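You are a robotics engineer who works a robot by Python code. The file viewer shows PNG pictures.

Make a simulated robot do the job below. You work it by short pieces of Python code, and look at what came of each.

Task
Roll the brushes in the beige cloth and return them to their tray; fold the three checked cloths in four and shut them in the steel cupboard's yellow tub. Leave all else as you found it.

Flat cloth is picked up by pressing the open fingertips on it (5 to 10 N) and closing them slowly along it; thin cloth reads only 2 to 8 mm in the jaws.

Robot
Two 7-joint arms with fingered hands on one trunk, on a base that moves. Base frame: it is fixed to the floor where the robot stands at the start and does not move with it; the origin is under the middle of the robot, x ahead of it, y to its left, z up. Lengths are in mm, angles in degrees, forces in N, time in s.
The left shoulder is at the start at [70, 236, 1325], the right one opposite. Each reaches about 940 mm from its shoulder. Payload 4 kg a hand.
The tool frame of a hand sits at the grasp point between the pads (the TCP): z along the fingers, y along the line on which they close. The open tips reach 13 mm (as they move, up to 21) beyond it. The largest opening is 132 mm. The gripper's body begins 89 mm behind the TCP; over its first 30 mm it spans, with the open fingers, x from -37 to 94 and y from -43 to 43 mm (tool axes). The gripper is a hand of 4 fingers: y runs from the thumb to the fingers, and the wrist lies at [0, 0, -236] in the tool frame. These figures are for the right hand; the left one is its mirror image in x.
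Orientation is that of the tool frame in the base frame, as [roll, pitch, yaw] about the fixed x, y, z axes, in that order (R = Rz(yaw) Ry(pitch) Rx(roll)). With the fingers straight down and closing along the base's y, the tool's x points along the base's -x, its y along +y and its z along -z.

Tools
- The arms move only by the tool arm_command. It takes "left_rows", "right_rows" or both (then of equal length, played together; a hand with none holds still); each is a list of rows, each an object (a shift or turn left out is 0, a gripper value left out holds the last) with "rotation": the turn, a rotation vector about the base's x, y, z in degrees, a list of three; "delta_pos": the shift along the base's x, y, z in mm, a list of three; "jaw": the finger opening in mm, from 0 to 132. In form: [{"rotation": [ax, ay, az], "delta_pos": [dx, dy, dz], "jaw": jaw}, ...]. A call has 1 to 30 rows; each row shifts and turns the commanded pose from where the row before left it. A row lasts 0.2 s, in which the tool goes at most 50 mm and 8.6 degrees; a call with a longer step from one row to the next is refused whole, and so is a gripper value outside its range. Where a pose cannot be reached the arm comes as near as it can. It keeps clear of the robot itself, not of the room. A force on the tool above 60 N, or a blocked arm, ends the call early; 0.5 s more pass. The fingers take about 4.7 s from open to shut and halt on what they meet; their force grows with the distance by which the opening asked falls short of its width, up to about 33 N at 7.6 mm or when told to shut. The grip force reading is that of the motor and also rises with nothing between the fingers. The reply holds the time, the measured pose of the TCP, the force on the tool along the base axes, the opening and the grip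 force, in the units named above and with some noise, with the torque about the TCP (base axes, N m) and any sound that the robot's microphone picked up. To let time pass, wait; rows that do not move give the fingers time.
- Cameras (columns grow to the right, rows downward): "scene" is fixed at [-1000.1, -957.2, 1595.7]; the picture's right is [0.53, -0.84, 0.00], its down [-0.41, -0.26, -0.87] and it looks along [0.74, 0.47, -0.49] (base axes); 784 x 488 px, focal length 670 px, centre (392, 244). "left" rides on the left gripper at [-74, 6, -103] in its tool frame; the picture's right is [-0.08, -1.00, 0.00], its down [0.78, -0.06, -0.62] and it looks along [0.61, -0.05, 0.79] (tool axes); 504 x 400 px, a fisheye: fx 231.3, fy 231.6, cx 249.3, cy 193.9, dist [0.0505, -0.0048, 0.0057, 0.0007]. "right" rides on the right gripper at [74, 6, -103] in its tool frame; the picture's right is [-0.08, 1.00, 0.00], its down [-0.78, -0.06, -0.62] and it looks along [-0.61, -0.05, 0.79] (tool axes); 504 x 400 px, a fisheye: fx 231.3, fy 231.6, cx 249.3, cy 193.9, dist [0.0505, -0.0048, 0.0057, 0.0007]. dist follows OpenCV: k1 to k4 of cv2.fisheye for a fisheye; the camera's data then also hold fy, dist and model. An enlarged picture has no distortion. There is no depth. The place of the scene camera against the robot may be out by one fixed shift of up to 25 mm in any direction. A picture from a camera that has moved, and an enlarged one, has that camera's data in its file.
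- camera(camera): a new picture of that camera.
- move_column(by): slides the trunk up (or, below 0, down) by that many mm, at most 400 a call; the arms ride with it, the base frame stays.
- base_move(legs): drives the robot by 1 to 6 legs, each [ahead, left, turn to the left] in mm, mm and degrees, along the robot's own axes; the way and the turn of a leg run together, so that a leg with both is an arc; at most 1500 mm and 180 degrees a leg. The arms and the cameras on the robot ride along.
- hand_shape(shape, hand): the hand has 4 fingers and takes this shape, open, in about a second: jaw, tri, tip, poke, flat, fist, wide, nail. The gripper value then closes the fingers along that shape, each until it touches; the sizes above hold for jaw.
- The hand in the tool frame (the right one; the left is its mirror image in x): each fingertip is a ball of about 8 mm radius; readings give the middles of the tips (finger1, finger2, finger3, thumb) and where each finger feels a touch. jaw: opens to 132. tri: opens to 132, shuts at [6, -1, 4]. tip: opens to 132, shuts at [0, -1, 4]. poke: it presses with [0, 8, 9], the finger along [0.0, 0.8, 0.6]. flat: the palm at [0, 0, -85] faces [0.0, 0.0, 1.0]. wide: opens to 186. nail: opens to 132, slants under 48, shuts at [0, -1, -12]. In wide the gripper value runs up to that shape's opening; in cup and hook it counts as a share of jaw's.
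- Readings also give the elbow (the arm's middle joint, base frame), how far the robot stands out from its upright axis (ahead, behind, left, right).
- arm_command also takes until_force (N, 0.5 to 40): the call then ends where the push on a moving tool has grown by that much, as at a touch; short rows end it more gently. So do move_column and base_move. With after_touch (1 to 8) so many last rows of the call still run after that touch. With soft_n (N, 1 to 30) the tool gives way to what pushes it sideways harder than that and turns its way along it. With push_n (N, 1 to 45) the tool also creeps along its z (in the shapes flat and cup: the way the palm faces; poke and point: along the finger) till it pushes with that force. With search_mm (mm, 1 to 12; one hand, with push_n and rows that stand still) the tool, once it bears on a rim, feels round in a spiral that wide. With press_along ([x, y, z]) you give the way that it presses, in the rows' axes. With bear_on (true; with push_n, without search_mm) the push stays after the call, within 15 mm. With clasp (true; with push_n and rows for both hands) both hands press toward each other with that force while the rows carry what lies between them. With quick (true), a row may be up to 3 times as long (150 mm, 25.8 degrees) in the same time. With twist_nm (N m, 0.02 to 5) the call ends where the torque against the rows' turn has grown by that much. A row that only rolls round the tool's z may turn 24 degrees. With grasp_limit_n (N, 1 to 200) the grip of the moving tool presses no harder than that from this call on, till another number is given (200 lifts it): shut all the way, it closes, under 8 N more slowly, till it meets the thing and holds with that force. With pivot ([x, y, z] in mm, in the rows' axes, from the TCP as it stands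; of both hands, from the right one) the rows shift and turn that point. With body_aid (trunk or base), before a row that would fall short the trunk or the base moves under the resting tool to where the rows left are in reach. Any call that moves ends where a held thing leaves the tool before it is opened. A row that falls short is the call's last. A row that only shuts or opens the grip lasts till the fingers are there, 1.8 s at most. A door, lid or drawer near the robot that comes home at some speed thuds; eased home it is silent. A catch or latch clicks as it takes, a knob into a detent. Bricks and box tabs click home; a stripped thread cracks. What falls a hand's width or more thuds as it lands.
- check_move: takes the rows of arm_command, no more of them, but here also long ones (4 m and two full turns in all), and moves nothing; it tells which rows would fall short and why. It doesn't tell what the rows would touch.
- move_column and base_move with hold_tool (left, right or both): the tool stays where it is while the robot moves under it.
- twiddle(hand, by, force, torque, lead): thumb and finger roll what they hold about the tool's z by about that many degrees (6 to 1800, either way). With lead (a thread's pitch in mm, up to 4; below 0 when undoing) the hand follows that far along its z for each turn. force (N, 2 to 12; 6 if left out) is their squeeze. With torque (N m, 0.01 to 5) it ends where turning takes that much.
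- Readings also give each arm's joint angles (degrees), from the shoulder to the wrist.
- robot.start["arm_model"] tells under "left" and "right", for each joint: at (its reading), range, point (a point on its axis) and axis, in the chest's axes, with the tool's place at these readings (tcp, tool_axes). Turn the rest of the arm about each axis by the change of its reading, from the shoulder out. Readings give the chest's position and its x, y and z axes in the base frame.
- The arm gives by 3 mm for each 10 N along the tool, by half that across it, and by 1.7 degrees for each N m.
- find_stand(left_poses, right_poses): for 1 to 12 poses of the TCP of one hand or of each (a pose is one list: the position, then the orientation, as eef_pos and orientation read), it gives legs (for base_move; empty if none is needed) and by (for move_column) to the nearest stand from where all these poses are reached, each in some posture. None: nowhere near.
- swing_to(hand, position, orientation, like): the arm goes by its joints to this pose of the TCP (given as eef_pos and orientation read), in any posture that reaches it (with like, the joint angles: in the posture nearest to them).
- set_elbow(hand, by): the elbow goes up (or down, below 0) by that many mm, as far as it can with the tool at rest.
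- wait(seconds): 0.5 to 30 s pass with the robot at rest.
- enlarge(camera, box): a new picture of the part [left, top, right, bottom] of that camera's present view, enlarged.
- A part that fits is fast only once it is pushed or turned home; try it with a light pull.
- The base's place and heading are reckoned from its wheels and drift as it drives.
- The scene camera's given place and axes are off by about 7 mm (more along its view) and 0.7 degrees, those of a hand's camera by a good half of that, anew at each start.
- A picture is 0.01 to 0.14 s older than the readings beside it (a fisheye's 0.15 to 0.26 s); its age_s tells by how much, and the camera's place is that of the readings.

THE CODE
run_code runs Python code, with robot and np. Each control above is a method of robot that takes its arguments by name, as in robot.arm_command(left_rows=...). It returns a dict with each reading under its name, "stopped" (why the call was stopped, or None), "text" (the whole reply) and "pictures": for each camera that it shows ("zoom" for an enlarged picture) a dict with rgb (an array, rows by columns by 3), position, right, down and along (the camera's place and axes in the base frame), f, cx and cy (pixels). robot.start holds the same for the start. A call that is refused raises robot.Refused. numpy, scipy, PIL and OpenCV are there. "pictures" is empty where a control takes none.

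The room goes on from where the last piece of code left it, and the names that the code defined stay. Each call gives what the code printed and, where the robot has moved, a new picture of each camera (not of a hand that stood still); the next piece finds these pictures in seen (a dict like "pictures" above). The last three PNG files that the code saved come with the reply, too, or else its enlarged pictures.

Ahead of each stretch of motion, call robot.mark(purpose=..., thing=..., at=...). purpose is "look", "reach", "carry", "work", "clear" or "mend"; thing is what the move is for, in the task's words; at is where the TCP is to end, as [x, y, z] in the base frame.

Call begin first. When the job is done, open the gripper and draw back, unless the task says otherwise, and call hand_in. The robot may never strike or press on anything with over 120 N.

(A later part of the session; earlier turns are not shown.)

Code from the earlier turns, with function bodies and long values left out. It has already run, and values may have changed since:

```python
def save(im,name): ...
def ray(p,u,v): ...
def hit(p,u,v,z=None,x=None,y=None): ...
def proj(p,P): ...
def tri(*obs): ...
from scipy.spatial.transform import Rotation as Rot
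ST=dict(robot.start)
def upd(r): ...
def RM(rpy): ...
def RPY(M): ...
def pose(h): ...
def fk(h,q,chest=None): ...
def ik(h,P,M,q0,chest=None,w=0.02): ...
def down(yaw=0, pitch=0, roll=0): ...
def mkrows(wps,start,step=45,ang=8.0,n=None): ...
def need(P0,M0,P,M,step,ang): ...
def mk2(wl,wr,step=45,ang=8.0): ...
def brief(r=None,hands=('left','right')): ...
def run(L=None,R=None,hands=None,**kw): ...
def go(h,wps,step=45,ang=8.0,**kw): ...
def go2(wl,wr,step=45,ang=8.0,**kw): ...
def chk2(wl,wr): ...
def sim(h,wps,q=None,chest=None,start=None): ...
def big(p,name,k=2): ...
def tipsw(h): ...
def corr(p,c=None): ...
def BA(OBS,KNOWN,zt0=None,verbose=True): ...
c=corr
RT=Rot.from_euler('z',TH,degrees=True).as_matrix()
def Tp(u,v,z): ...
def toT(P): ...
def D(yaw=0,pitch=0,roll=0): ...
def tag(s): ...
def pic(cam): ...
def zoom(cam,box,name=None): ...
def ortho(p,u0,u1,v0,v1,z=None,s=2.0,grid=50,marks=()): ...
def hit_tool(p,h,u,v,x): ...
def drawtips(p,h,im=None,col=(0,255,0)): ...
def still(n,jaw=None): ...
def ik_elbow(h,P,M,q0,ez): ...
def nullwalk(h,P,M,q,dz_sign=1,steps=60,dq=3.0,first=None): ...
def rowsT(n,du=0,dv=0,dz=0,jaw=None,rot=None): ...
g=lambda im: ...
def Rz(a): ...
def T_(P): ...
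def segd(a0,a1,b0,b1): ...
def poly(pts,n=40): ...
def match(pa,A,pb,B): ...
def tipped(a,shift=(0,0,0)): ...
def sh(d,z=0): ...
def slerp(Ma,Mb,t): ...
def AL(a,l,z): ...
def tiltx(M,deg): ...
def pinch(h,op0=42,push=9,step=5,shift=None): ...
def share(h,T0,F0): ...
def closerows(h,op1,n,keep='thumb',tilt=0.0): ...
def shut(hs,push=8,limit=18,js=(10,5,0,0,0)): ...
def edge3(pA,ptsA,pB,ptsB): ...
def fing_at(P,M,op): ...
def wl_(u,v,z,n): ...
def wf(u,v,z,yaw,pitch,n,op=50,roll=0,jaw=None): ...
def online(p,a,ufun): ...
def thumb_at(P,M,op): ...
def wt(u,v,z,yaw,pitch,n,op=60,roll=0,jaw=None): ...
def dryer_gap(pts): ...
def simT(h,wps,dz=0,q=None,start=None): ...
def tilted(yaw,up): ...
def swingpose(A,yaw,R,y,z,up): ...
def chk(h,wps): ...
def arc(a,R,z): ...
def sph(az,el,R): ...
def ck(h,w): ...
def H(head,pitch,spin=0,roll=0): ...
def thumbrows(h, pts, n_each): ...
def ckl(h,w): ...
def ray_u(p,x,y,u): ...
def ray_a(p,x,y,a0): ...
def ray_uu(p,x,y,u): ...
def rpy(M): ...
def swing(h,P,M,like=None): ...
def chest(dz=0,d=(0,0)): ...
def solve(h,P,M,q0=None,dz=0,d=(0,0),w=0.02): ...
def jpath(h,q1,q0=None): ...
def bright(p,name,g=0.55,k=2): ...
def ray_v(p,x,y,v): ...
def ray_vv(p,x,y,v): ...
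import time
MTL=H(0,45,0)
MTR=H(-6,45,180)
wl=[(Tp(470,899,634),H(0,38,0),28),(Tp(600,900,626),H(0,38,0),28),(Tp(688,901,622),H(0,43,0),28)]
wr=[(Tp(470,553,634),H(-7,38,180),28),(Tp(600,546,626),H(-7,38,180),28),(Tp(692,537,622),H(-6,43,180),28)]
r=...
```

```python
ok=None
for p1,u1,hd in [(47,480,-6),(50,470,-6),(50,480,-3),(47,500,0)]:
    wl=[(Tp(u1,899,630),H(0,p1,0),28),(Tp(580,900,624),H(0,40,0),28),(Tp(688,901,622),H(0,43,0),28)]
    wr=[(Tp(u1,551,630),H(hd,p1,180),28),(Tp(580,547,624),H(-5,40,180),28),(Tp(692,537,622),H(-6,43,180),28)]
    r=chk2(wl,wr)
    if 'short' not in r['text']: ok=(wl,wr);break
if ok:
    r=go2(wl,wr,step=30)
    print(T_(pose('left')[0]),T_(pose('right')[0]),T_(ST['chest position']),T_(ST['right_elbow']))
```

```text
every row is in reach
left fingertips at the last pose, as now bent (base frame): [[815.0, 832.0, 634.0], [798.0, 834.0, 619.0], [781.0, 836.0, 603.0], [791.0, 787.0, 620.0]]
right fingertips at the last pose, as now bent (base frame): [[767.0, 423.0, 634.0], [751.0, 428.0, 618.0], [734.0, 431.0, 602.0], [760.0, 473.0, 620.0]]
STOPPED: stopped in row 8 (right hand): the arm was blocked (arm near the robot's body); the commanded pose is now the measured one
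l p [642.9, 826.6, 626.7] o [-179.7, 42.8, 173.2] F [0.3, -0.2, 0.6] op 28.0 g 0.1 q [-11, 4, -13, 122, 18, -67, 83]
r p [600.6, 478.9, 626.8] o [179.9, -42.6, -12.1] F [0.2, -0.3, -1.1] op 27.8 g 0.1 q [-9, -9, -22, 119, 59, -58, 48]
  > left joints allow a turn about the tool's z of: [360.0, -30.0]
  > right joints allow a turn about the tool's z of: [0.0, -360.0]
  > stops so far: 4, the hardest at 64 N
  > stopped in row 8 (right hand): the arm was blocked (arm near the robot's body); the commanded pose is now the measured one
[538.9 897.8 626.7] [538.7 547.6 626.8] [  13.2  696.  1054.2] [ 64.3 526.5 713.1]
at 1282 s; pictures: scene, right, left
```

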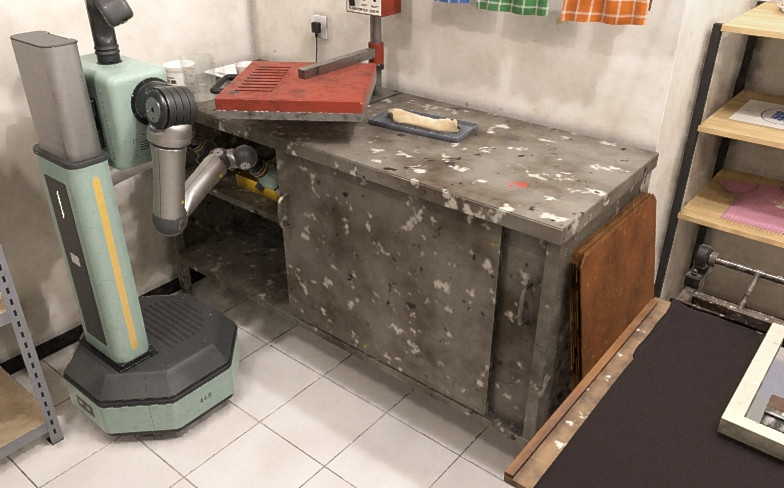

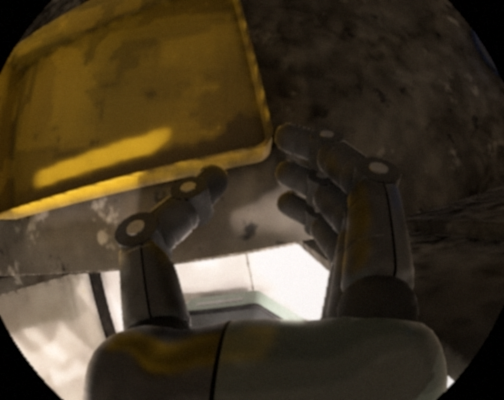

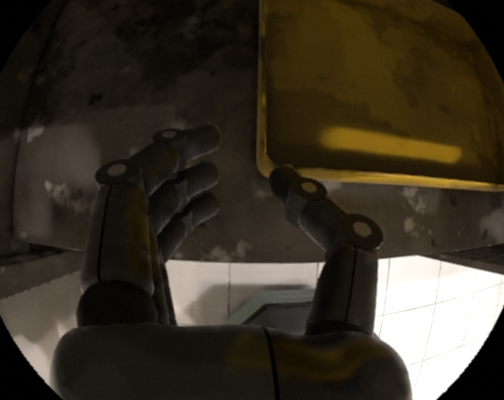

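```python
r=upd(robot.set_elbow(hand='right',by=35));brief(r,['right']);print(T_(ST['right_elbow']),T_(ST['chest position']))
wl=[(Tp(600,900,623),H(0,40,0),28),(Tp(688,901,622),H(0,43,0),28)]
wr=[(Tp(600,544,623),H(-5,40,180),28),(Tp(692,537,622),H(-4,43,180),28)]
r=chk2(wl,wr);simT('right',wr)
```

```text
r p [601.5, 479.3, 626.0] o [179.8, -42.7, -12.1] F [0.4, 0.0, -0.4] op 27.8 g 0.1 q [11, 28, -56, 119, 65, -74, 92]
  > stops so far: 4, the hardest at 64 N
[169.4 322.6 744.9] [  14.5  695.6 1054.3]
every row is in reach
left fingertips at the last pose, as now bent (base frame): [[814.0, 831.0, 634.0], [797.0, 835.0, 619.0], [780.0, 836.0, 603.0], [790.0, 789.0, 620.0]]
right fingertips at the last pose, as now bent (base frame): [[767.0, 425.0, 635.0], [750.0, 428.0, 619.0], [734.0, 432.0, 603.0], [757.0, 473.0, 620.0]]
[600. 544. 623.] [  6.  14. -33. 110.  41. -73.  91.] 0.1 0.0 elbow [155. 397. 719.] [248, 299]
[692. 537. 622.] [ 13.   4. -19.  95.  24. -65.  91.] 0.0 0.0 elbow [197. 454. 723.] [243, 315]
at 1284 s; pictures: scene
```

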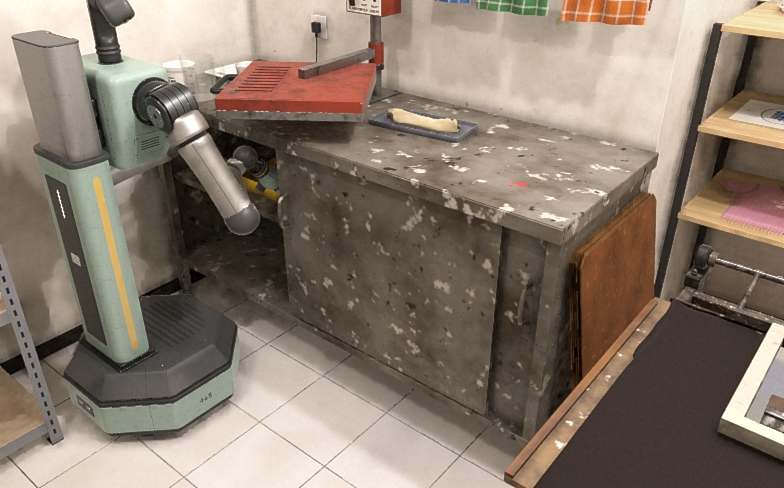

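```python
from scipy.optimize import least_squares
def ikE(h,P,M,ev,q0=None,dz=0,d=(0,0),axis=1):
    ch=(np.array(ST['chest position'])+Tp(d[0],d[1],dz),np.array(ST['chest axes']).T)
    q0=np.array(ST[h+'_joint angles'] if q0 is None else q0,float)
    def f(q):
        p,m,pts=fk(h,q,ch)
        return np.r_[p-P,300*Rot.from_matrix(m@M.T).as_rotvec(),0.3*(toT(pts[3])[axis]-ev)]
    s=least_squares(f,q0);q=s.x;pts=fk(h,q,ch)[2]
    print(q.round(),round(s.cost,2),'elbow',T_(pts[3]).round(),'wrist',T_(pts[5]).round());return q
for ev in (440,470,500):
    q=ikE('right',Tp(600,544,623),H(-5,40,180),ev)
    ikE('right',Tp(692,537,622),H(-4,43,180),ev+15)
q=ikE('right',Tp(600,544,623),H(-5,40,180),470);jpath('right',q)
```

```text
[  7.  17. -33. 111.  31. -74. 101.] 172.0 elbow [157. 378. 723.] wrist [449. 555. 804.]
[ 13.   5. -20.  95.  23. -65.  93.] 1.64 elbow [198. 449. 724.] wrist [531. 548. 795.]
[  7.  17. -33. 111.  31. -74. 101.] 378.55 elbow [157. 378. 723.] wrist [449. 555. 804.]
[ 13.   5. -20.  95.  23. -65.  93.] 58.34 elbow [198. 449. 724.] wrist [531. 548. 795.]
[  3.  13. -26. 111.  26. -73.  99.] 514.85 elbow [138. 401. 715.] wrist [450. 544. 803.]
[ 13.   5. -20.  95.  23. -65.  93.] 196.04 elbow [198. 449. 724.] wrist [531. 548. 795.]
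[  7.  17. -33. 111.  31. -74. 101.] 378.55 elbow [157. 378. 723.] wrist [449. 555. 804.]
[538. 549. 627.] wrist [378. 564. 800.] elbow [170. 324. 745.]
[552. 551. 630.] wrist [392. 566. 803.] elbow [168. 333. 741.]
[564. 552. 631.] wrist [404. 566. 805.] elbow [166. 342. 737.]
[575. 552. 631.] wrist [417. 566. 806.] elbow [164. 351. 733.]
[585. 550. 630.] wrist [428. 563. 806.] elbow [162. 360. 730.]
[594. 547. 627.] wrist [439. 560. 806.] elbow [160. 369. 726.]
[600. 543. 623.] wrist [449. 555. 804.] elbow [157. 378. 723.]
at 1284 s; pictures: none, as the robot has not moved
```

```python
def ikE(h,P,M,ev,q0=None,dz=0,d=(0,0),axis=1,pr=True):
    ch=chest(dz,d)
    q0=np.array(ST[h+'_joint angles'] if q0 is None else q0,float)
    def f(q):
        p,m,pts=fk(h,q,ch)
        return np.r_[p-P,300*Rot.from_matrix(m@M.T).as_rotvec(),0.3*((RT.T@pts[3])[axis]-ev)]
    s=least_squares(f,q0,diff_step=None,x_scale=10);q=s.x;pts=fk(h,q,ch)[2]
    if pr: print(q.round(),round(s.cost,2),'elbow',T_(pts[3]).round(),'wrist',T_(pts[5]).round())
    return q
for ev in (440,470,500):
    q=ikE('right',Tp(580,546,624),H(-5,50,180),ev)
    ikE('right',Tp(692,537,622),H(-4,48,180),ev+15)
q=ikE('right',Tp(580,546,624),H(-5,50,180),460);jpath('right',q)
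simT('right',[(Tp(692,537,622),H(-4,48,180)),(Tp(692,537,576),H(-4,47,180))],q=q,start=(Tp(580,546,624),H(-5,50,180)))
```

```text
[ -5.   6. -28. 114.  45. -55.  78.] 0.0 elbow [ 88. 440. 707.] wrist [400. 562. 776.]
[ 10.   3. -19.  96.  25. -58.  90.] 0.0 elbow [181. 455. 718.] wrist [517. 549. 780.]
[ -7.   1. -24. 114.  43. -53.  73.] 0.0 elbow [ 76. 470. 706.] wrist [400. 562. 776.]
[  9.  -2. -15.  96.  27. -56.  81.] 0.0 elbow [175. 485. 717.] wrist [517. 549. 780.]
[ -8.  -4. -20. 114.  41. -51.  68.] 0.0 elbow [ 67. 500. 708.] wrist [400. 562. 776.]
[  9.  -7. -10.  96.  29. -54.  73.] 0.0 elbow [171. 515. 720.] wrist [517. 549. 780.]
[ -6.   3. -25. 114.  43. -54.  74.] 0.0 elbow [ 80. 460. 706.] wrist [400. 562. 776.]
[538. 549. 627.] wrist [378. 564. 800.] elbow [170. 324. 745.]
[550. 560. 634.] wrist [384. 571. 802.] elbow [157. 346. 733.]
[561. 567. 638.] wrist [390. 574. 801.] elbow [143. 369. 724.]
[569. 568. 640.] wrist [394. 575. 799.] elbow [128. 391. 716.]
[576. 564. 639.] wrist [398. 573. 794.] elbow [113. 414. 710.]
[580. 557. 633.] wrist [400. 568. 786.] elbow [ 96. 437. 707.]
[580. 546. 624.] wrist [400. 562. 776.] elbow [ 80. 460. 706.]
[692. 537. 622.] [  9.  -2. -14.  96.  27. -56.  81.] 0.0 0.0 elbow [175. 488. 718.] [251, 330]
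[692. 537. 576.] [  8.  -4. -12.  90.  23. -50.  83.] 0.0 0.0 elbow [169. 493. 717.] [252, 350]
at 1284 s; pictures: none, as the robot has not moved
```

```python
q=ikE('right',Tp(580,546,624),H(-5,50,180),468)
robot.mark(purpose='reach',thing='yellow tub',at=[float(x) for x in Tp(692,537,576)])
r=swing('right',Tp(580,546,624),H(-5,50,180),like=q);print(T_(ST['right_elbow']),T_(pose('right')[0]))
if not r['stopped'] and T_(ST['right_elbow'])[1]>445:
    wl=[(Tp(570,900,624),H(0,50,0),28),(Tp(688,901,622),H(0,49,0),28)]
    wr=[(Tp(610,544,623),H(-5,50,180),28),(Tp(692,537,622),H(-4,49,180),28)]
    r=chk2(wl,wr)
    if 'short' not in r['text']:
        r=go2(wl,wr,step=30)
        print(T_(pose('left')[0]),T_(pose('right')[0]),T_(ST['chest position']),T_(ST['right_elbow']))
```

```text
[ -7.   1. -24. 114.  43. -53.  73.] 0.0 elbow [ 77. 468. 706.] wrist [400. 562. 776.]
r p [642.1, 471.4, 626.7] o [179.8, -50.3, -11.8] F [2.0, 1.1, 6.1] op 27.5 g 0.0 q [-7, 0, -24, 114, 43, -53, 71]
  > stops so far: 4, the hardest at 64 N
[ 74.6 473.5 707. ] [580.8 545.1 626.7]
every row is in reach
left fingertips at the last pose, as now bent (base frame): [[813.0, 831.0, 636.0], [798.0, 834.0, 619.0], [783.0, 835.0, 602.0], [791.0, 788.0, 621.0]]
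right fingertips at the last pose, as now bent (base frame): [[765.0, 426.0, 633.0], [750.0, 429.0, 616.0], [735.0, 435.0, 599.0], [757.0, 473.0, 617.0]]
l p [791.5, 811.3, 622.4] o [179.7, 49.1, 172.9] F [-0.3, 0.1, 0.6] op 28.0 g 0.1 q [8, -1, -7, 97, 8, -56, 87]
r p [751.3, 450.5, 619.1] o [-179.6, -48.7, -11.1] F [-0.2, 0.1, -0.3] op 28.0 g 0.0 q [8, -4, -13, 96, 27, -54, 79]
  > left joints allow a turn about the tool's z of: [360.0, -20.0]
  > right joints allow a turn about the tool's z of: [10.0, -360.0]
  > stops so far: 4, the hardest at 64 N
[688.3 900.5 622.4] [691.7 537.5 619.1] [  15.4  695.9 1054. ] [168.7 496.9 716. ]
at 1287 s; pictures: scene, right, left
```

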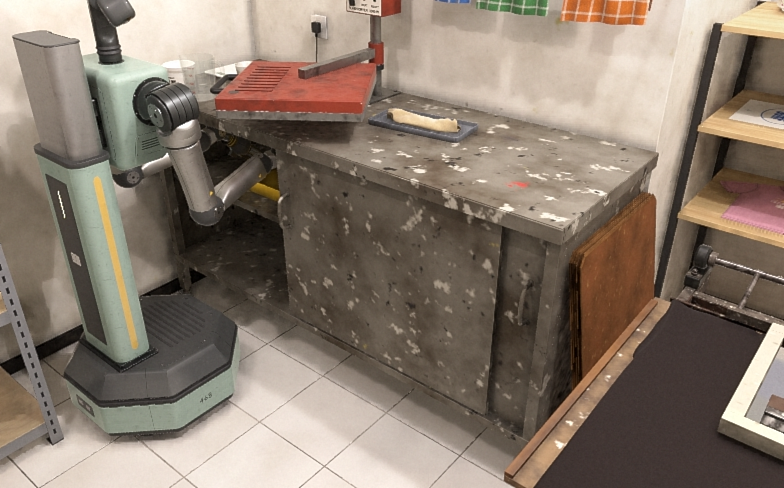

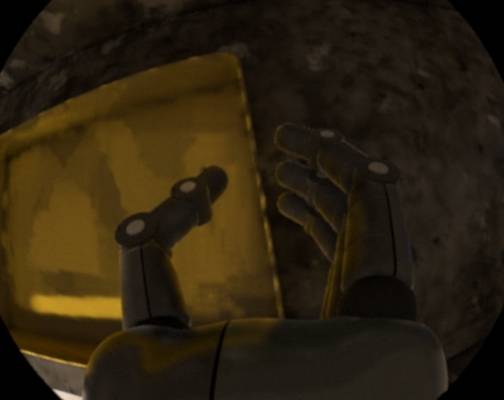

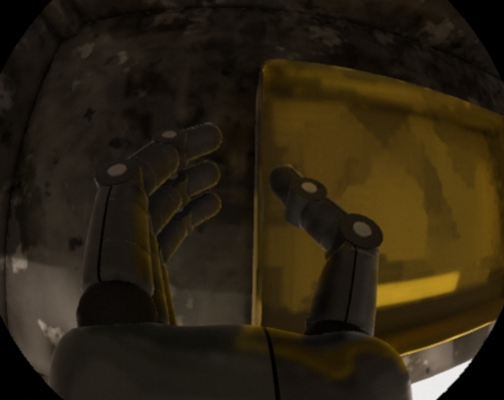

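```python
pl=pic('left');pr=pic('right')
print([T_(hit(c(pl),x,y,z=592)) for x,y in [(261,75),(257,180),(255,300)]])
print([T_(hit(c(pr),x,y,z=592)) for x,y in [(240,62),(258,180),(279,300)]])
print(T_(pose('left')[0]),[T_(t) for t in tipsw('left')]);print([T_(t) for t in tipsw('right')])
bright(pl,'l.png',0.6,2);bright(pr,'r.png',0.6,2)
```

```text
[array([787.6, 892.8, 592. ]), array([697.7, 892.4, 592. ]), array([616.5, 889.5, 592. ])]
[array([799. , 534.2, 592. ]), array([696.2, 533.2, 592. ]), array([616. , 529.6, 592. ])]
[688.3 900.5 622.4] [array([707.4, 922.9, 636.3]), array([691.9, 923.5, 619.1]), array([677. , 923.1, 602.5]), array([690.6, 877.5, 620.5])]
[array([709.3, 514.6, 632.2]), array([694.6, 515.7, 615.7]), array([679.1, 514.9, 598.2]), array([695.4, 560.7, 617.1])]
at 1287 s; pictures: l.png, r.png
```

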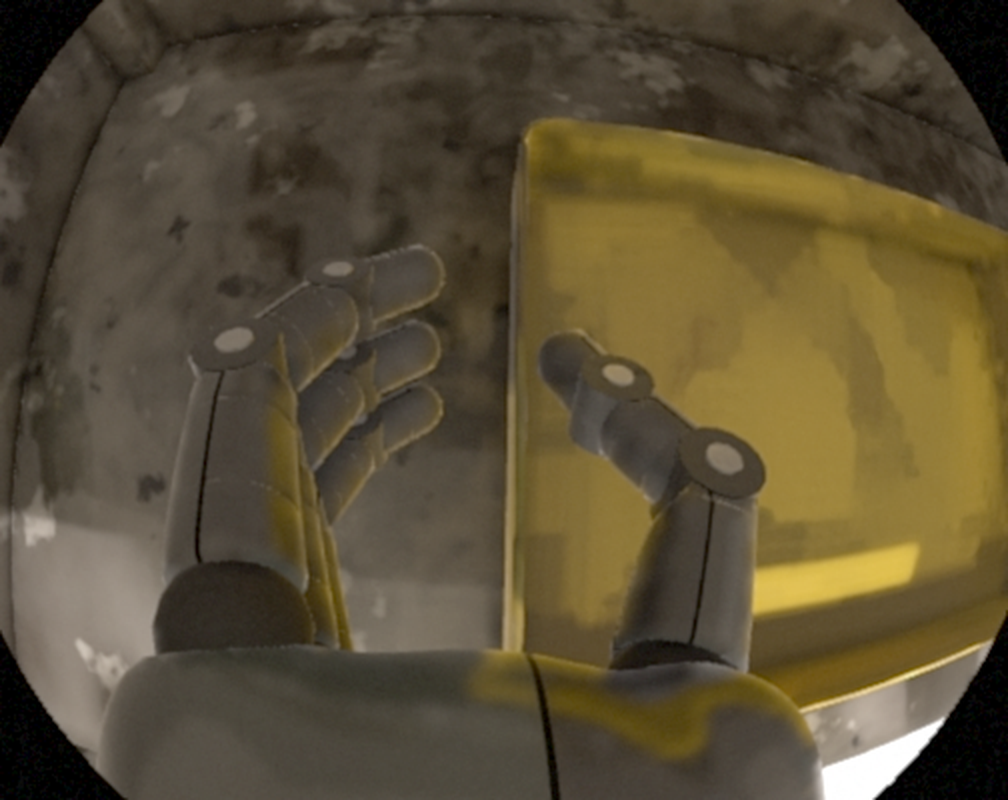

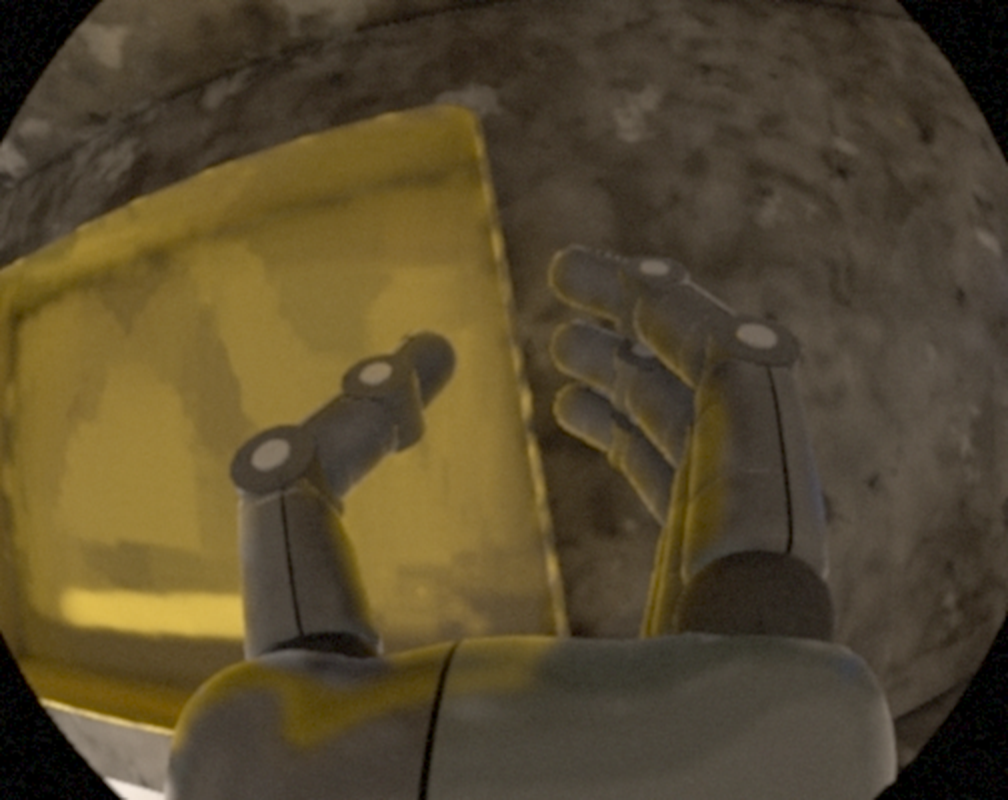

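```python
MTL=H(1,43,0);MTR=H(-1,43,180)
wl=[(Tp(685,893,604),H(1,45,0),28,2),(Tp(684,893,576),MTL,28,3)]
wr=[(Tp(690,534,604),H(-2,45,180),28,2),(Tp(690,533.5,576),MTR,28,3)]
r=go2(wl,wr,until_force=8)
print(T_(pose('left')[0]),T_(pose('right')[0]),T_(ST['right_elbow']))
if not r['stopped']:
    r=run(L=still(1,14)+still(1,6)+still(3,0),R=still(1,14)+still(1,6)+still(3,0),grasp_limit_n=24)
    print(T_(pose('left')[0]),T_(pose('right')[0]),ST['left_touch'],ST['right_touch'])
```

```text
l p [786.0, 804.6, 575.9] o [-179.7, 43.1, 174.4] F [-0.2, 0.0, 0.3] op 28.0 g 0.0 q [9, -2, -8, 91, 10, -57, 87]
r p [748.5, 446.7, 576.9] o [179.6, -43.0, -7.9] F [0.9, -0.6, 2.5] op 27.8 g 0.1 q [9, -5, -9, 91, 20, -56, 80]
  > left joints allow a turn about the tool's z of: [360.0, -20.0]
  > right joints allow a turn about the tool's z of: [10.0, -360.0]
  > stops so far: 4, the hardest at 64 N
[683.6 893.2 575.9] [689.4 533.4 576.9] [173.4 497.4 718.2]
l p [785.7, 802.8, 575.8] o [-179.7, 43.1, 174.3] F [-0.2, -4.6, 0.2] op 6.8 g 23.9 q [9, -2, -8, 91, 11, -57, 87]
r p [748.6, 448.8, 576.4] o [179.8, -42.9, -8.0] F [-0.1, 4.4, 1.0] op 6.8 g 24.0 q [9, -5, -9, 91, 20, -56, 80]
  > left joints allow a turn about the tool's z of: [360.0, -20.0]
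  > right joints allow a turn about the tool's z of: [10.0, -360.0]
  > stops so far: 4, the hardest at 64 N
[683.6 891.4 575.8] [689.3 535.5 576.4] [[-23.0, 0.4, 3.7], [-0.5, 0.1, 2.7], [23.2, 0.1, 2.7], [0.7, -2.6, 0.5]] [[23.1, 1.4, 3.3], [-0.3, 2.0, 4.1], [-23.0, 3.0, 2.6], [-0.2, -1.0, 0.5]]
at 1293 s; pictures: scene, right, left
```

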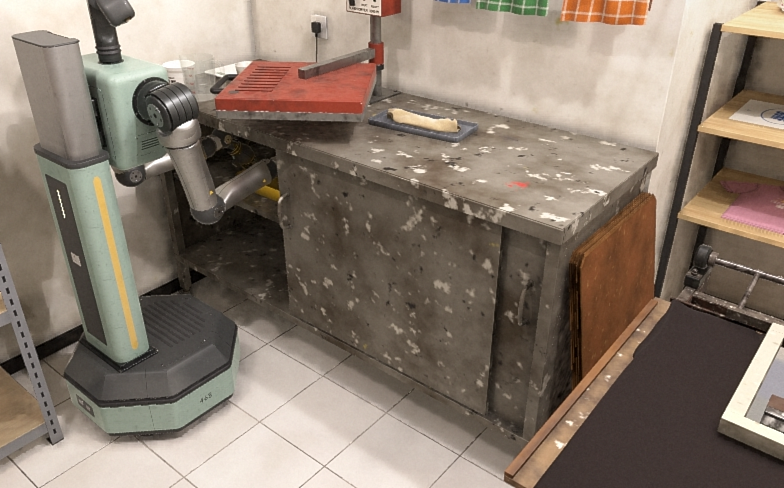

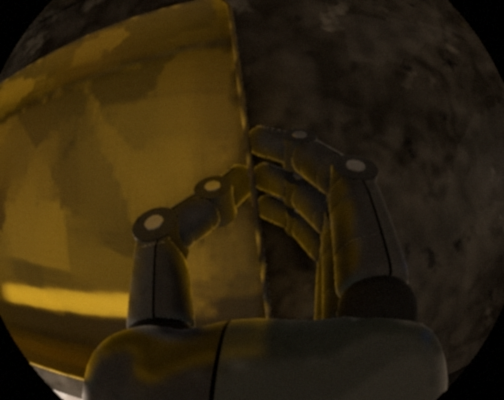

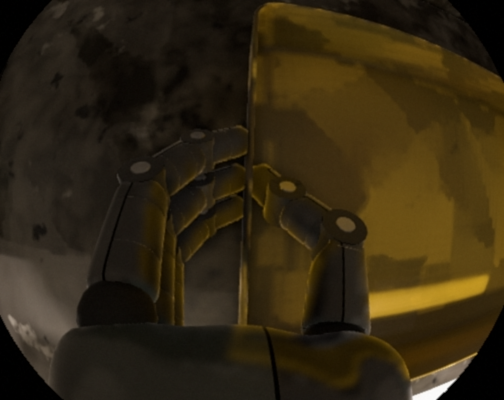

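```python
PL0=Tp(684,891.5,576);PR0=Tp(690,535.5,576.5)
def tub(du,dv,dz,n=None): return (PL0+Tp(du,dv,dz),MTL,None,n),(PR0+Tp(du,dv,dz),MTR,None,n)
def tubw(l):
    a=[tub(*x) for x in l];return [x[0] for x in a],[x[1] for x in a]
wl,wr=tubw([(-3,0,22,3),(-130,0,26,5)])
r=chk2(wl,wr);simT('right',wr)
robot.mark(purpose='carry',thing='yellow tub',at=[float(x) for x in PR0+Tp(-430,0,26)])
if 'short' not in r['text']:
    r=go2(wl,wr);print(T_(pose('left')[0]),T_(pose('right')[0]),T_(ST['right_elbow']),T_(ST['left_elbow']))
```

```text
every row is in reach
left fingertips at the last pose, as now bent (base frame): [[677.0, 824.0, 616.0], [660.0, 826.0, 600.0], [644.0, 828.0, 585.0], [658.0, 811.0, 601.0]]
right fingertips at the last pose, as now bent (base frame): [[639.0, 453.0, 616.0], [622.0, 455.0, 600.0], [605.0, 456.0, 584.0], [622.0, 471.0, 602.0]]
[687.  535.5 598.5] [ 10.  -4. -10.  94.  21. -60.  79.] 0.0 0.0 elbow [176. 497. 719.] [250, 333]
[560.  535.5 602.5] [ -9.   2. -19. 116.  33. -61.  75.] 0.0 0.0 elbow [ 64. 462. 707.] [258, 320]
l p [657.2, 819.0, 602.1] o [-179.8, 42.9, 174.3] F [-0.4, -4.4, -1.6] op 6.5 g 24.3 q [-10, 5, -15, 116, 20, -63, 85]
r p [620.8, 463.5, 601.4] o [179.8, -42.8, -7.5] F [0.6, 4.0, -1.6] op 6.5 g 24.0 q [-9, 2, -19, 116, 33, -62, 75]
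  > left joints allow a turn about the tool's z of: [360.0, -30.0]
  > right joints allow a turn about the tool's z of: [20.0, -360.0]
  > stops so far: 4, the hardest at 64 N
[554.  892.  602.1] [560.6 534.7 601.4] [ 64.4 459.  707. ] [ 47.8 952.6 707.9]
at 1295 s; pictures: scene, right, left
```

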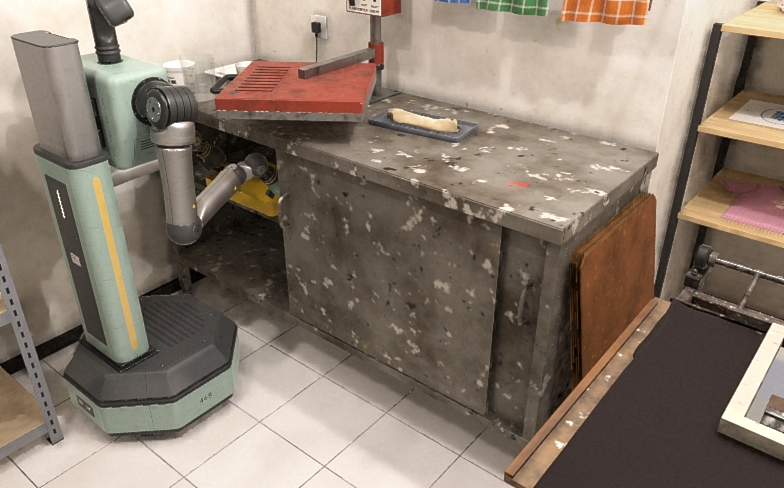

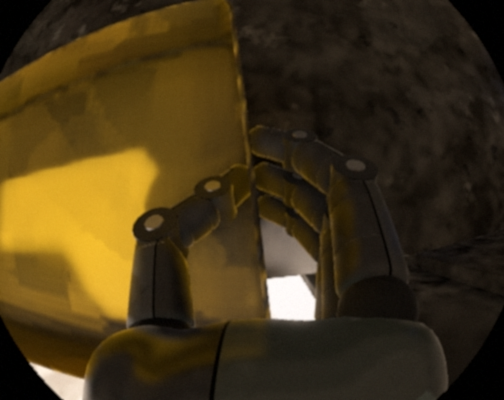

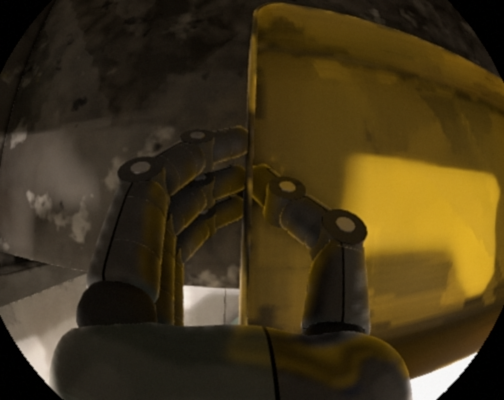

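```python
wl,wr=tubw([(-230,0,26),(-330,0,26),(-435,0,26)])
for dz in (60,120):
    print(dz);simT('right',wr,dz=dz);simT('left',wl,dz=dz)
r=chk2(wl,wr)
```

```text
60
[460.  535.5 602.5] [-27.   2. -19. 120.  28. -47.  80.] 0.0 0.0 elbow [-44. 455. 793.] [268, 317]
[360.  535.5 602.5] [-44.   5. -22. 128.  30. -37.  79.] 0.0 0.0 elbow [-130.  436.  845.] [268, 342]
[255.  535.5 602.5] [-61.  10. -26. 131.  32. -22.  82.] 0.0 0.0 elbow [-197.  410.  923.] [268, 395]
[454.  891.5 602. ] [-27.   6. -16. 120.  19. -49.  86.] 0.0 0.0 elbow [-56. 960. 793.] [623, 585]
[354.  891.5 602. ] [-44.   9. -18. 128.  23. -39.  85.] 0.0 0.0 elbow [-144.  974.  847.] [623, 600]
[249.  891.5 602. ] [-62.  13. -20. 132.  25. -24.  86.] 0.0 0.0 elbow [-213.  993.  929.] [623, 632]
120
[460.  535.5 602.5] [-27.   2. -16. 109.  21. -39.  86.] 0.0 0.0 elbow [-39. 457. 851.] [288, 311]
[360.  535.5 602.5] [-42.   4. -19. 117.  24. -30.  85.] 0.0 0.0 elbow [-120.  443.  897.] [290, 342]
[255.  535.5 602.5] [-57.   7. -22. 120.  26. -17.  87.] 0.0 0.0 elbow [-185.  426.  962.] [290, 394]
[454.  891.5 602. ] [-26.   5. -15. 110.  15. -40.  90.] 0.0 0.0 elbow [-50. 955. 851.] [633, 585]
[354.  891.5 602. ] [-42.   8. -16. 117.  18. -31.  89.] 0.0 0.0 elbow [-133.  967.  898.] [633, 600]
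[249.  891.5 602. ] [-57.  10. -18. 121.  20. -18.  90.] 0.0 0.0 elbow [-199.  980.  965.] [633, 632]
every row is in reach
left fingertips at the last pose, as now bent (base frame): [[374.0, 860.0, 616.0], [357.0, 862.0, 600.0], [341.0, 864.0, 585.0], [355.0, 847.0, 601.0]]
right fingertips at the last pose, as now bent (base frame): [[335.0, 491.0, 617.0], [319.0, 493.0, 601.0], [302.0, 495.0, 585.0], [319.0, 508.0, 603.0]]
at 1295 s; pictures: scene
```

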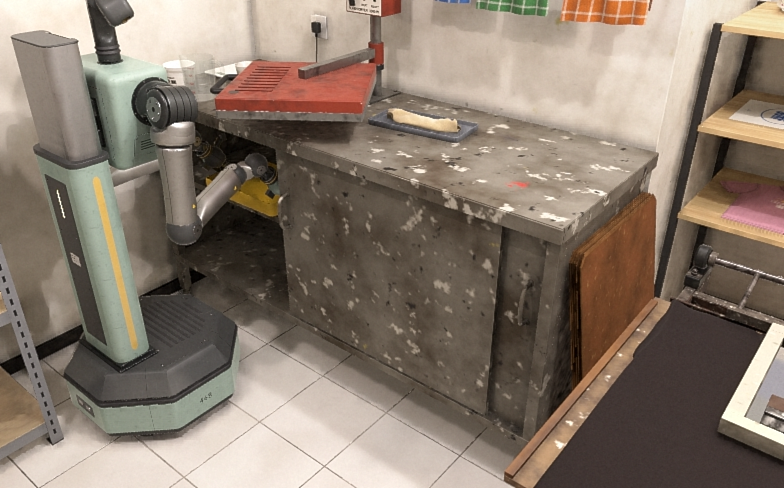

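```python
r=upd(robot.move_column(by=90,hold_tool='both'));brief(r);print(T_(ST['chest position']),T_(pose('left')[0]),T_(pose('right')[0]),T_(ST['right_elbow']))
if not r['stopped'] and ST['chest position'][2]>1120:
    wl,wr=tubw([(-230,0,26),(-330,0,26),(-440,0,26)])
    r=chk2(wl,wr)
    if 'short' not in r['text']:
        r=go2(wl,wr,step=35);print(T_(pose('left')[0]),T_(pose('right')[0]),T_(ST['right_elbow']),T_(ST['left_elbow']),ST['stands out'])
```

```text
l p [657.2, 818.7, 601.3] o [-179.8, 42.8, 174.2] F [-0.1, -4.1, -1.5] op 6.5 g 24.0 q [-11, 2, -12, 103, 12, -48, 90]
r p [620.4, 463.8, 601.4] o [-179.9, -43.0, -7.6] F [0.7, 4.0, -1.4] op 6.5 g 24.3 q [-12, -1, -13, 103, 19, -47, 85]
  > stops so far: 4, the hardest at 64 N
[  14.8  695.7 1144.2] [554.1 891.7 601.3] [560.2 535.  601.4] [ 47.7 473.2 797.9]
every row is in reach
left fingertips at the last pose, as now bent (base frame): [[369.0, 861.0, 617.0], [352.0, 863.0, 601.0], [336.0, 864.0, 585.0], [350.0, 848.0, 602.0]]
right fingertips at the last pose, as now bent (base frame): [[331.0, 491.0, 617.0], [314.0, 493.0, 601.0], [297.0, 495.0, 585.0], [314.0, 509.0, 603.0]]
l p [348.7, 857.7, 604.1] o [179.8, 43.2, 174.1] F [-0.2, -2.5, -1.4] op 6.2 g 24.0 q [-61, 11, -18, 127, 21, -20, 88]
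r p [311.7, 501.0, 604.5] o [179.9, -43.1, -8.0] F [0.4, 2.4, -1.6] op 6.5 g 24.2 q [-61, 7, -23, 126, 27, -19, 83]
  > left joints allow a turn about the tool's z of: [270.0, -90.0]
  > right joints allow a turn about the tool's z of: [90.0, -270.0]
  > stops so far: 4, the hardest at 64 N
[243.1 893.4 604.1] [249.3 534.8 604.5] [-198.5  426.2  950.1] [-212.5  982.7  953.8] [290.0, 300.0, 360.0, 330.0]
at 1300 s; pictures: scene, right, left
```

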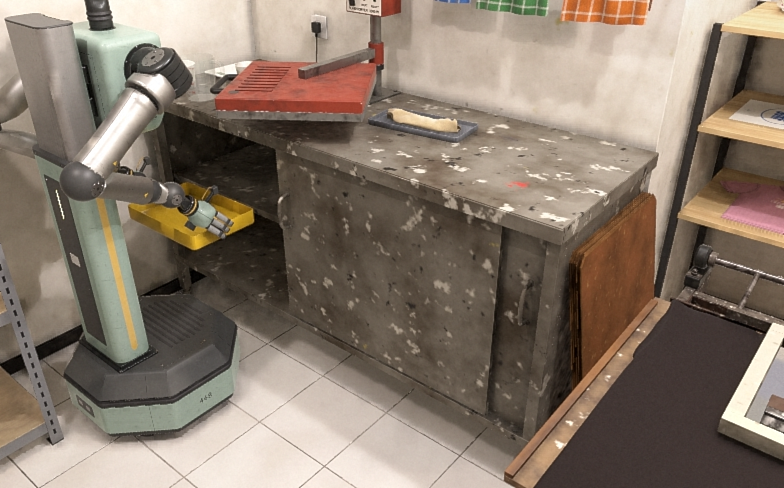

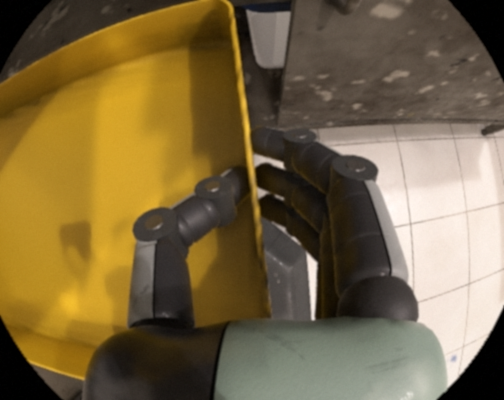

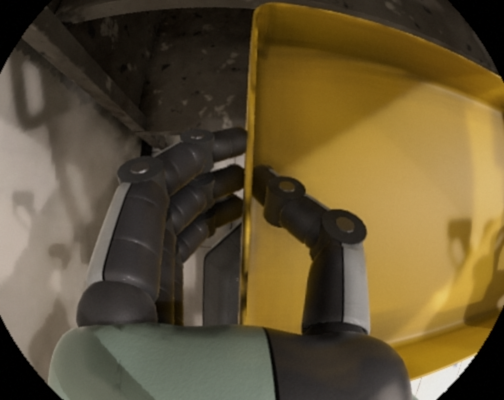

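```python
zz=zoom('scene',[425,0,665,75],'z.png')
ps=pic('scene')
for n,(x,y) in dict(oL=(561.5,21),oR=(645,24.5),gL=(476.5,9),gR=(547.5,15.5),bR=(469,3),bL=(436,2)).items(): print(n,ray_uu(ps,x,y,890))
print(zz['rgb'].shape)
```

```text
oL [ 890.  -232.7 1247.9]
oR [ 890.  -459.8 1267.4]
gL [ 890.    40.5 1248.1]
gR [ 890.  -189.4 1257.1]
bR [ 890.    67.9 1262. ]
bL [ 890.   187.3 1252. ]
(488, 784, 3)
at 1300 s; pictures: z.png
```

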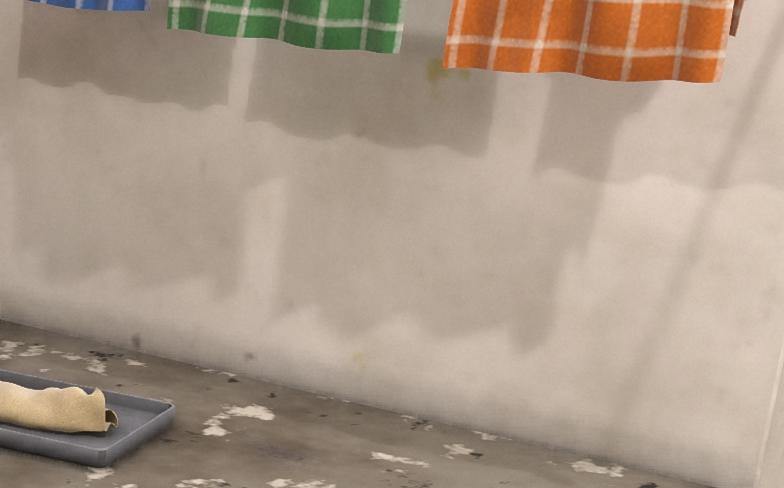

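```python
STAND_TUB=list(ST['robot x, y, heading']);print(STAND_TUB,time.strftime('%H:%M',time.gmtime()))
def leg_to(pts,head=None):
    x,y,hd=ST['robot x, y, heading'];legs=[]
    for i,(u,v) in enumerate(pts):
        P=Tp(u,v,0);d=P[:2]-[x,y];t=0 if (head is None or i<len(pts)-1) else head-hd
        a=np.radians(hd+t/2);legs.append([float(d[0]*np.cos(a)+d[1]*np.sin(a)),float(-d[0]*np.sin(a)+d[1]*np.cos(a)),float(t)]);x,y=P[:2];hd+=t
    return legs
def drive(pts,head=None,**kw):
    r=upd(robot.base_move(legs=leg_to(pts,head),**kw));brief(r);x,y,hd=ST['robot x, y, heading'];print('base T',T_([x,y,0])[:2],hd,'chest',T_(ST['chest position']));return r
def col(by,**kw):
    r=upd(robot.move_column(by=float(by),**kw));brief(r);print('chest',T_(ST['chest position']));return r
def where(): print('L',T_(pose('left')[0]),'R',T_(pose('right')[0]),'eL',T_(ST['left_elbow']).round(),'eR',T_(ST['right_elbow']).round(),'ch',T_(ST['chest position']).round(),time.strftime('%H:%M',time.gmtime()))
robot.mark(purpose='carry',thing='yellow tub',at=[float(x) for x in Tp(815,-493,935)])
r=drive([(-25,520),(-25,-332)],head=-6.8)
if not r['stopped']:
    r=col(min(400,ST['trunk travel left (down, up)'][1]-3))
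where()
```

```text
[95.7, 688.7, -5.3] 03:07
l p [192.6, -142.6, 604.1] o [179.7, 43.1, 173.6] F [-0.2, -2.4, -1.4] op 6.5 g 23.7 q [-61, 11, -18, 127, 21, -20, 88]
r p [152.4, -498.9, 603.8] o [-179.9, -43.0, -8.6] F [0.4, 2.2, -1.5] op 6.2 g 24.0 q [-61, 7, -23, 126, 27, -19, 84]
  > stops so far: 4, the hardest at 64 N
base T [ -22.4 -310.5] -6.1 chest [ -24.9 -315.1 1144.1]
l p [192.8, -141.4, 916.9] o [179.9, 43.1, 173.7] F [-0.1, -0.4, -1.2] op 6.5 g 24.2 q [-61, 11, -18, 127, 21, -20, 88]
r p [152.6, -497.5, 916.5] o [179.9, -43.1, -8.5] F [0.1, 0.1, -1.8] op 6.5 g 24.1 q [-61, 6, -23, 126, 27, -19, 83]
  > stops so far: 4, the hardest at 64 N
chest [ -25.5 -312.2 1457. ]
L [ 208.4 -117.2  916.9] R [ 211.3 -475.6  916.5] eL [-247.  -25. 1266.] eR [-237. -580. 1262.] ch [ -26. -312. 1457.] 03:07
at 1310 s; pictures: scene, right, left
```

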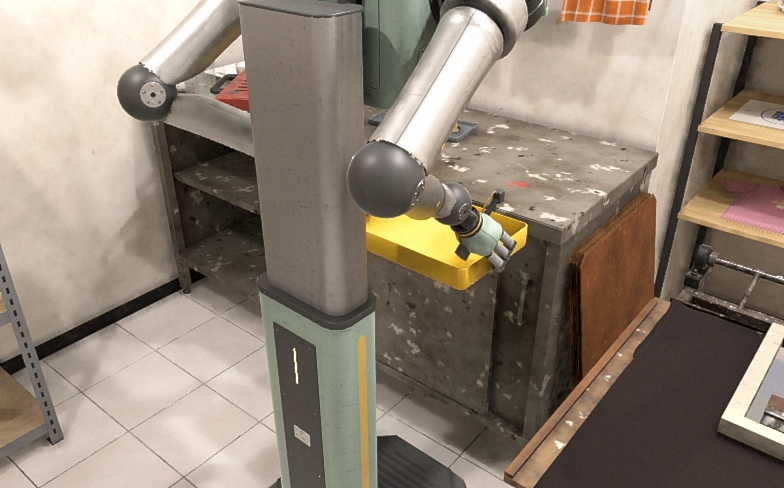

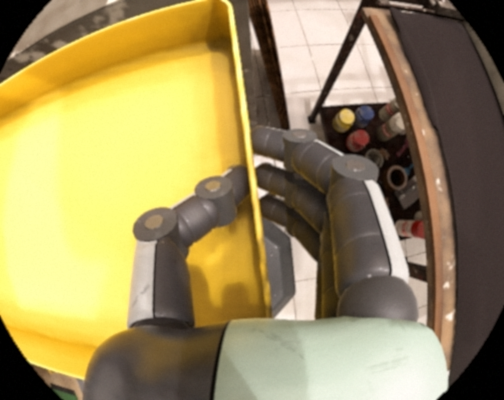

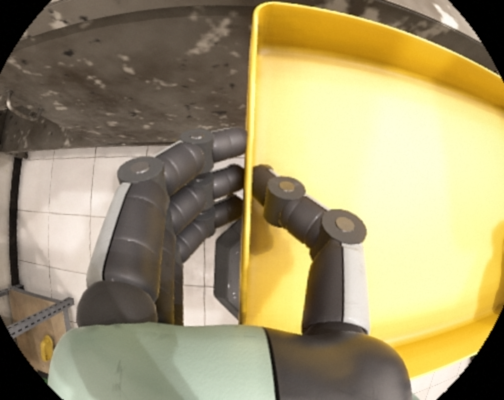

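```python
pl=pic('left');pr=pic('right');ps=pic('scene')
a=ortho(pr,300,700,-650,-250,902,2,50);b=ortho(pl,300,700,-300,100,902,2,50)
print(type(a),getattr(a,'shape',None))
save(np.hstack([b,a]),'o.png')
zz=zoom('scene',[400,180,600,305],'z.png')
```

```text
<class 'numpy.ndarray'> (800, 800, 3)
at 1310 s; pictures: o.png, z.png
```

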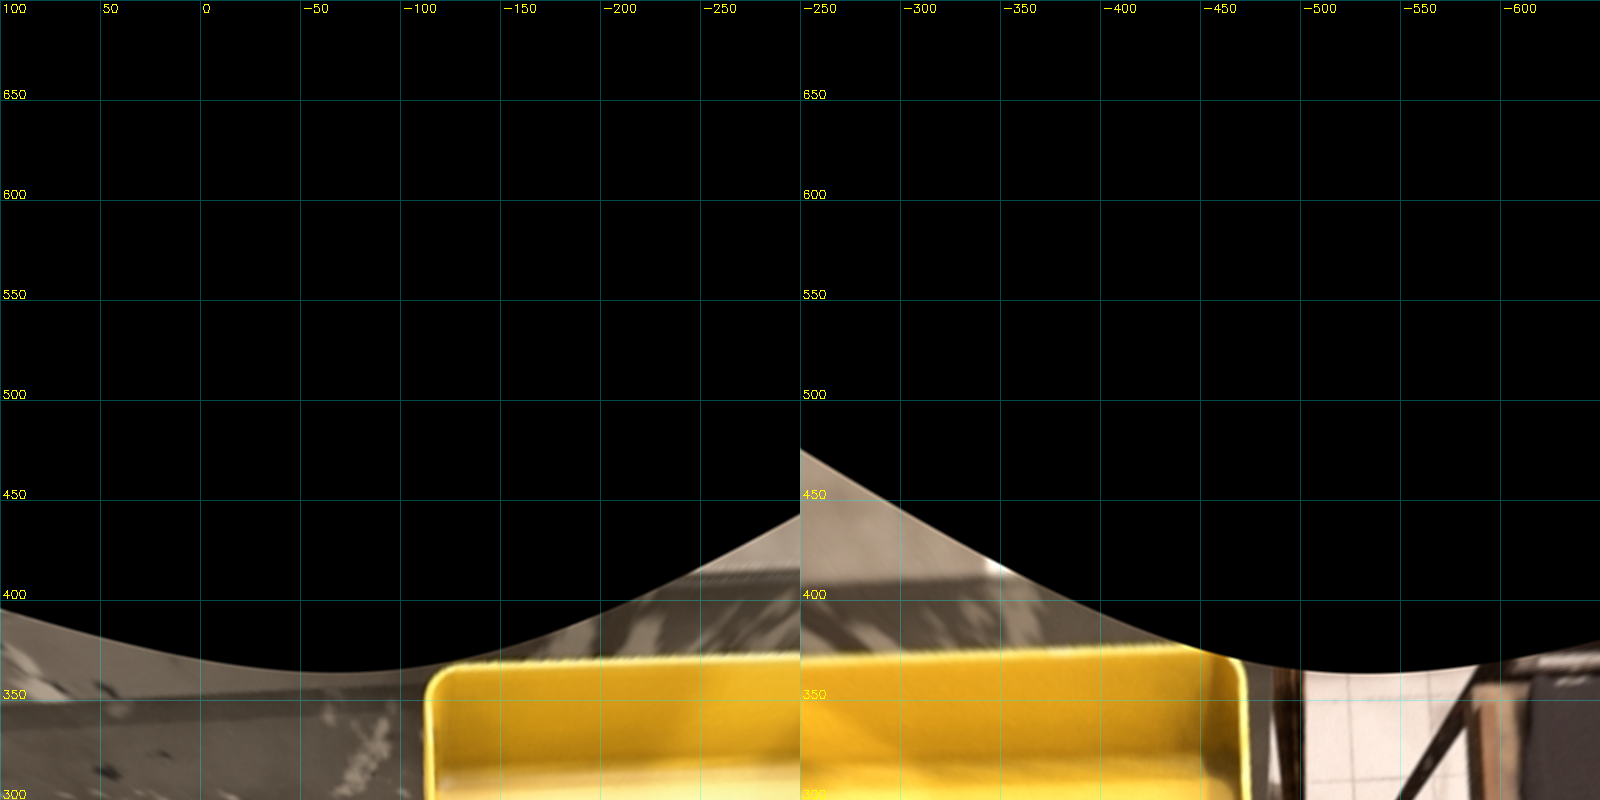

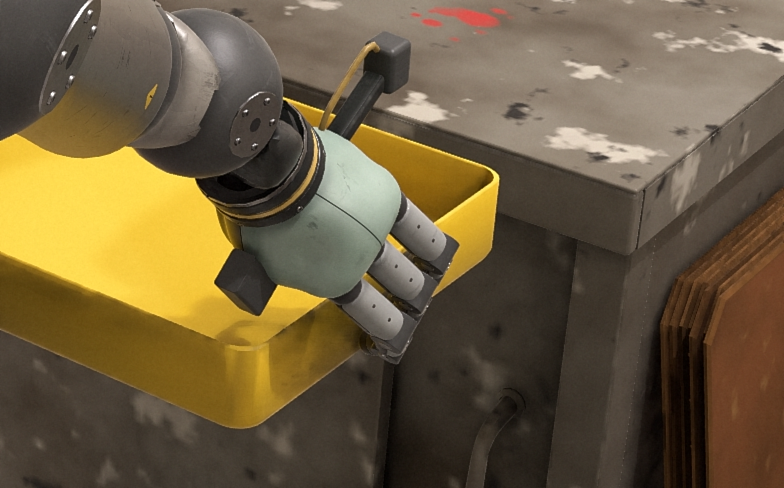

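```python
print('tub corner by scene',T_(hit(c(zz),494,178,z=933)),'top corner',T_(hit(c(zz),642,192,z=902)))
PL0,MTL=pose('left');PR0,MTR=pose('right')
wl,wr=tubw([(25,0,60,3),(150,-5,66),(500,-14,55)])
r=chk2(wl,wr);simT('right',wr);simT('left',wl)
if 'short' not in r['text']:
    r=go2(wl,wr,step=40);where()
    if not r['stopped']:
        r=drive([(82,-312)]);where()
```

```text
tub corner by scene [ 321.9 -478.9  933. ] top corner [ 415.1 -526.3  902. ]
every row is in reach
left fingertips at the last pose, as now bent (base frame): [[708.0, -212.0, 985.0], [691.0, -210.0, 969.0], [674.0, -208.0, 953.0], [689.0, -225.0, 970.0]]
right fingertips at the last pose, as now bent (base frame): [[666.0, -581.0, 984.0], [650.0, -580.0, 969.0], [633.0, -578.0, 953.0], [650.0, -565.0, 971.0]]
[ 236.3 -475.6  976.5] [-61.   5. -24. 136.  30. -27.  75.] 0.0 0.0 elbow [-243. -566. 1265.] [912, 743]
[ 361.3 -480.6  982.5] [-39.  -1. -19. 131.  31. -46.  71.] 0.0 0.0 elbow [-147. -532. 1168.] [904, 687]
[ 711.3 -489.6  971.5] [ 20.  -7.  -2.  75.  15. -51.  79.] 0.0 0.0 elbow [ 192. -497. 1144.] [708, 634]
[ 233.4 -117.2  976.9] [-62.   9. -19. 138.  24. -30.  81.] 0.0 0.0 elbow [-252.  -33. 1267.] [642, 499]
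[ 358.4 -122.2  982.9] [-38.   3. -17. 132.  25. -48.  77.] 0.0 0.0 elbow [-153.  -68. 1165.] [628, 407]
[ 708.4 -131.2  971.9] [ 20.  -6.  -5.  74.  12. -51.  83.] 0.0 0.0 elbow [ 189. -112. 1145.] [402, 287]
l p [691.6, -217.9, 971.2] o [-180.0, 42.9, 173.6] F [-0.3, -3.5, -1.5] op 5.8 g 23.8 q [20, -6, -5, 76, 12, -52, 82]
r p [651.8, -570.7, 970.9] o [-179.9, -42.7, -8.4] F [1.4, 2.9, -1.7] op 6.5 g 23.8 q [19, -7, -3, 77, 15, -52, 80]
  > left joints allow a turn about the tool's z of: [360.0, -10.0]
  > right joints allow a turn about the tool's z of: [10.0, -360.0]
  > stops so far: 4, the hardest at 64 N
L [ 712.8 -133.2  971.2] R [ 715.6 -488.3  970.9] eL [ 187. -114. 1143.] eR [ 192. -501. 1142.] ch [ -16. -312. 1458.] 03:08
l p [796.8, -231.2, 972.4] o [-180.0, 43.0, 173.7] F [-0.3, -3.1, -1.3] op 5.8 g 24.3 q [20, -6, -5, 76, 12, -52, 82]
r p [757.6, -583.9, 971.8] o [-179.9, -42.9, -8.3] F [0.2, 2.8, -1.1] op 6.2 g 24.1 q [19, -7, -3, 77, 15, -52, 80]
  > stops so far: 4, the hardest at 64 N
base T [  84.2 -313.5] -5.6 chest [  89.6 -314.6 1457.6]
L [ 818.8 -133.8  972.4] R [ 822.3 -488.7  971.8] eL [ 294. -116. 1143.] eR [ 299. -503. 1142.] ch [  90. -315. 1458.] 03:08
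at 1315 s; pictures: scene, right, left
```

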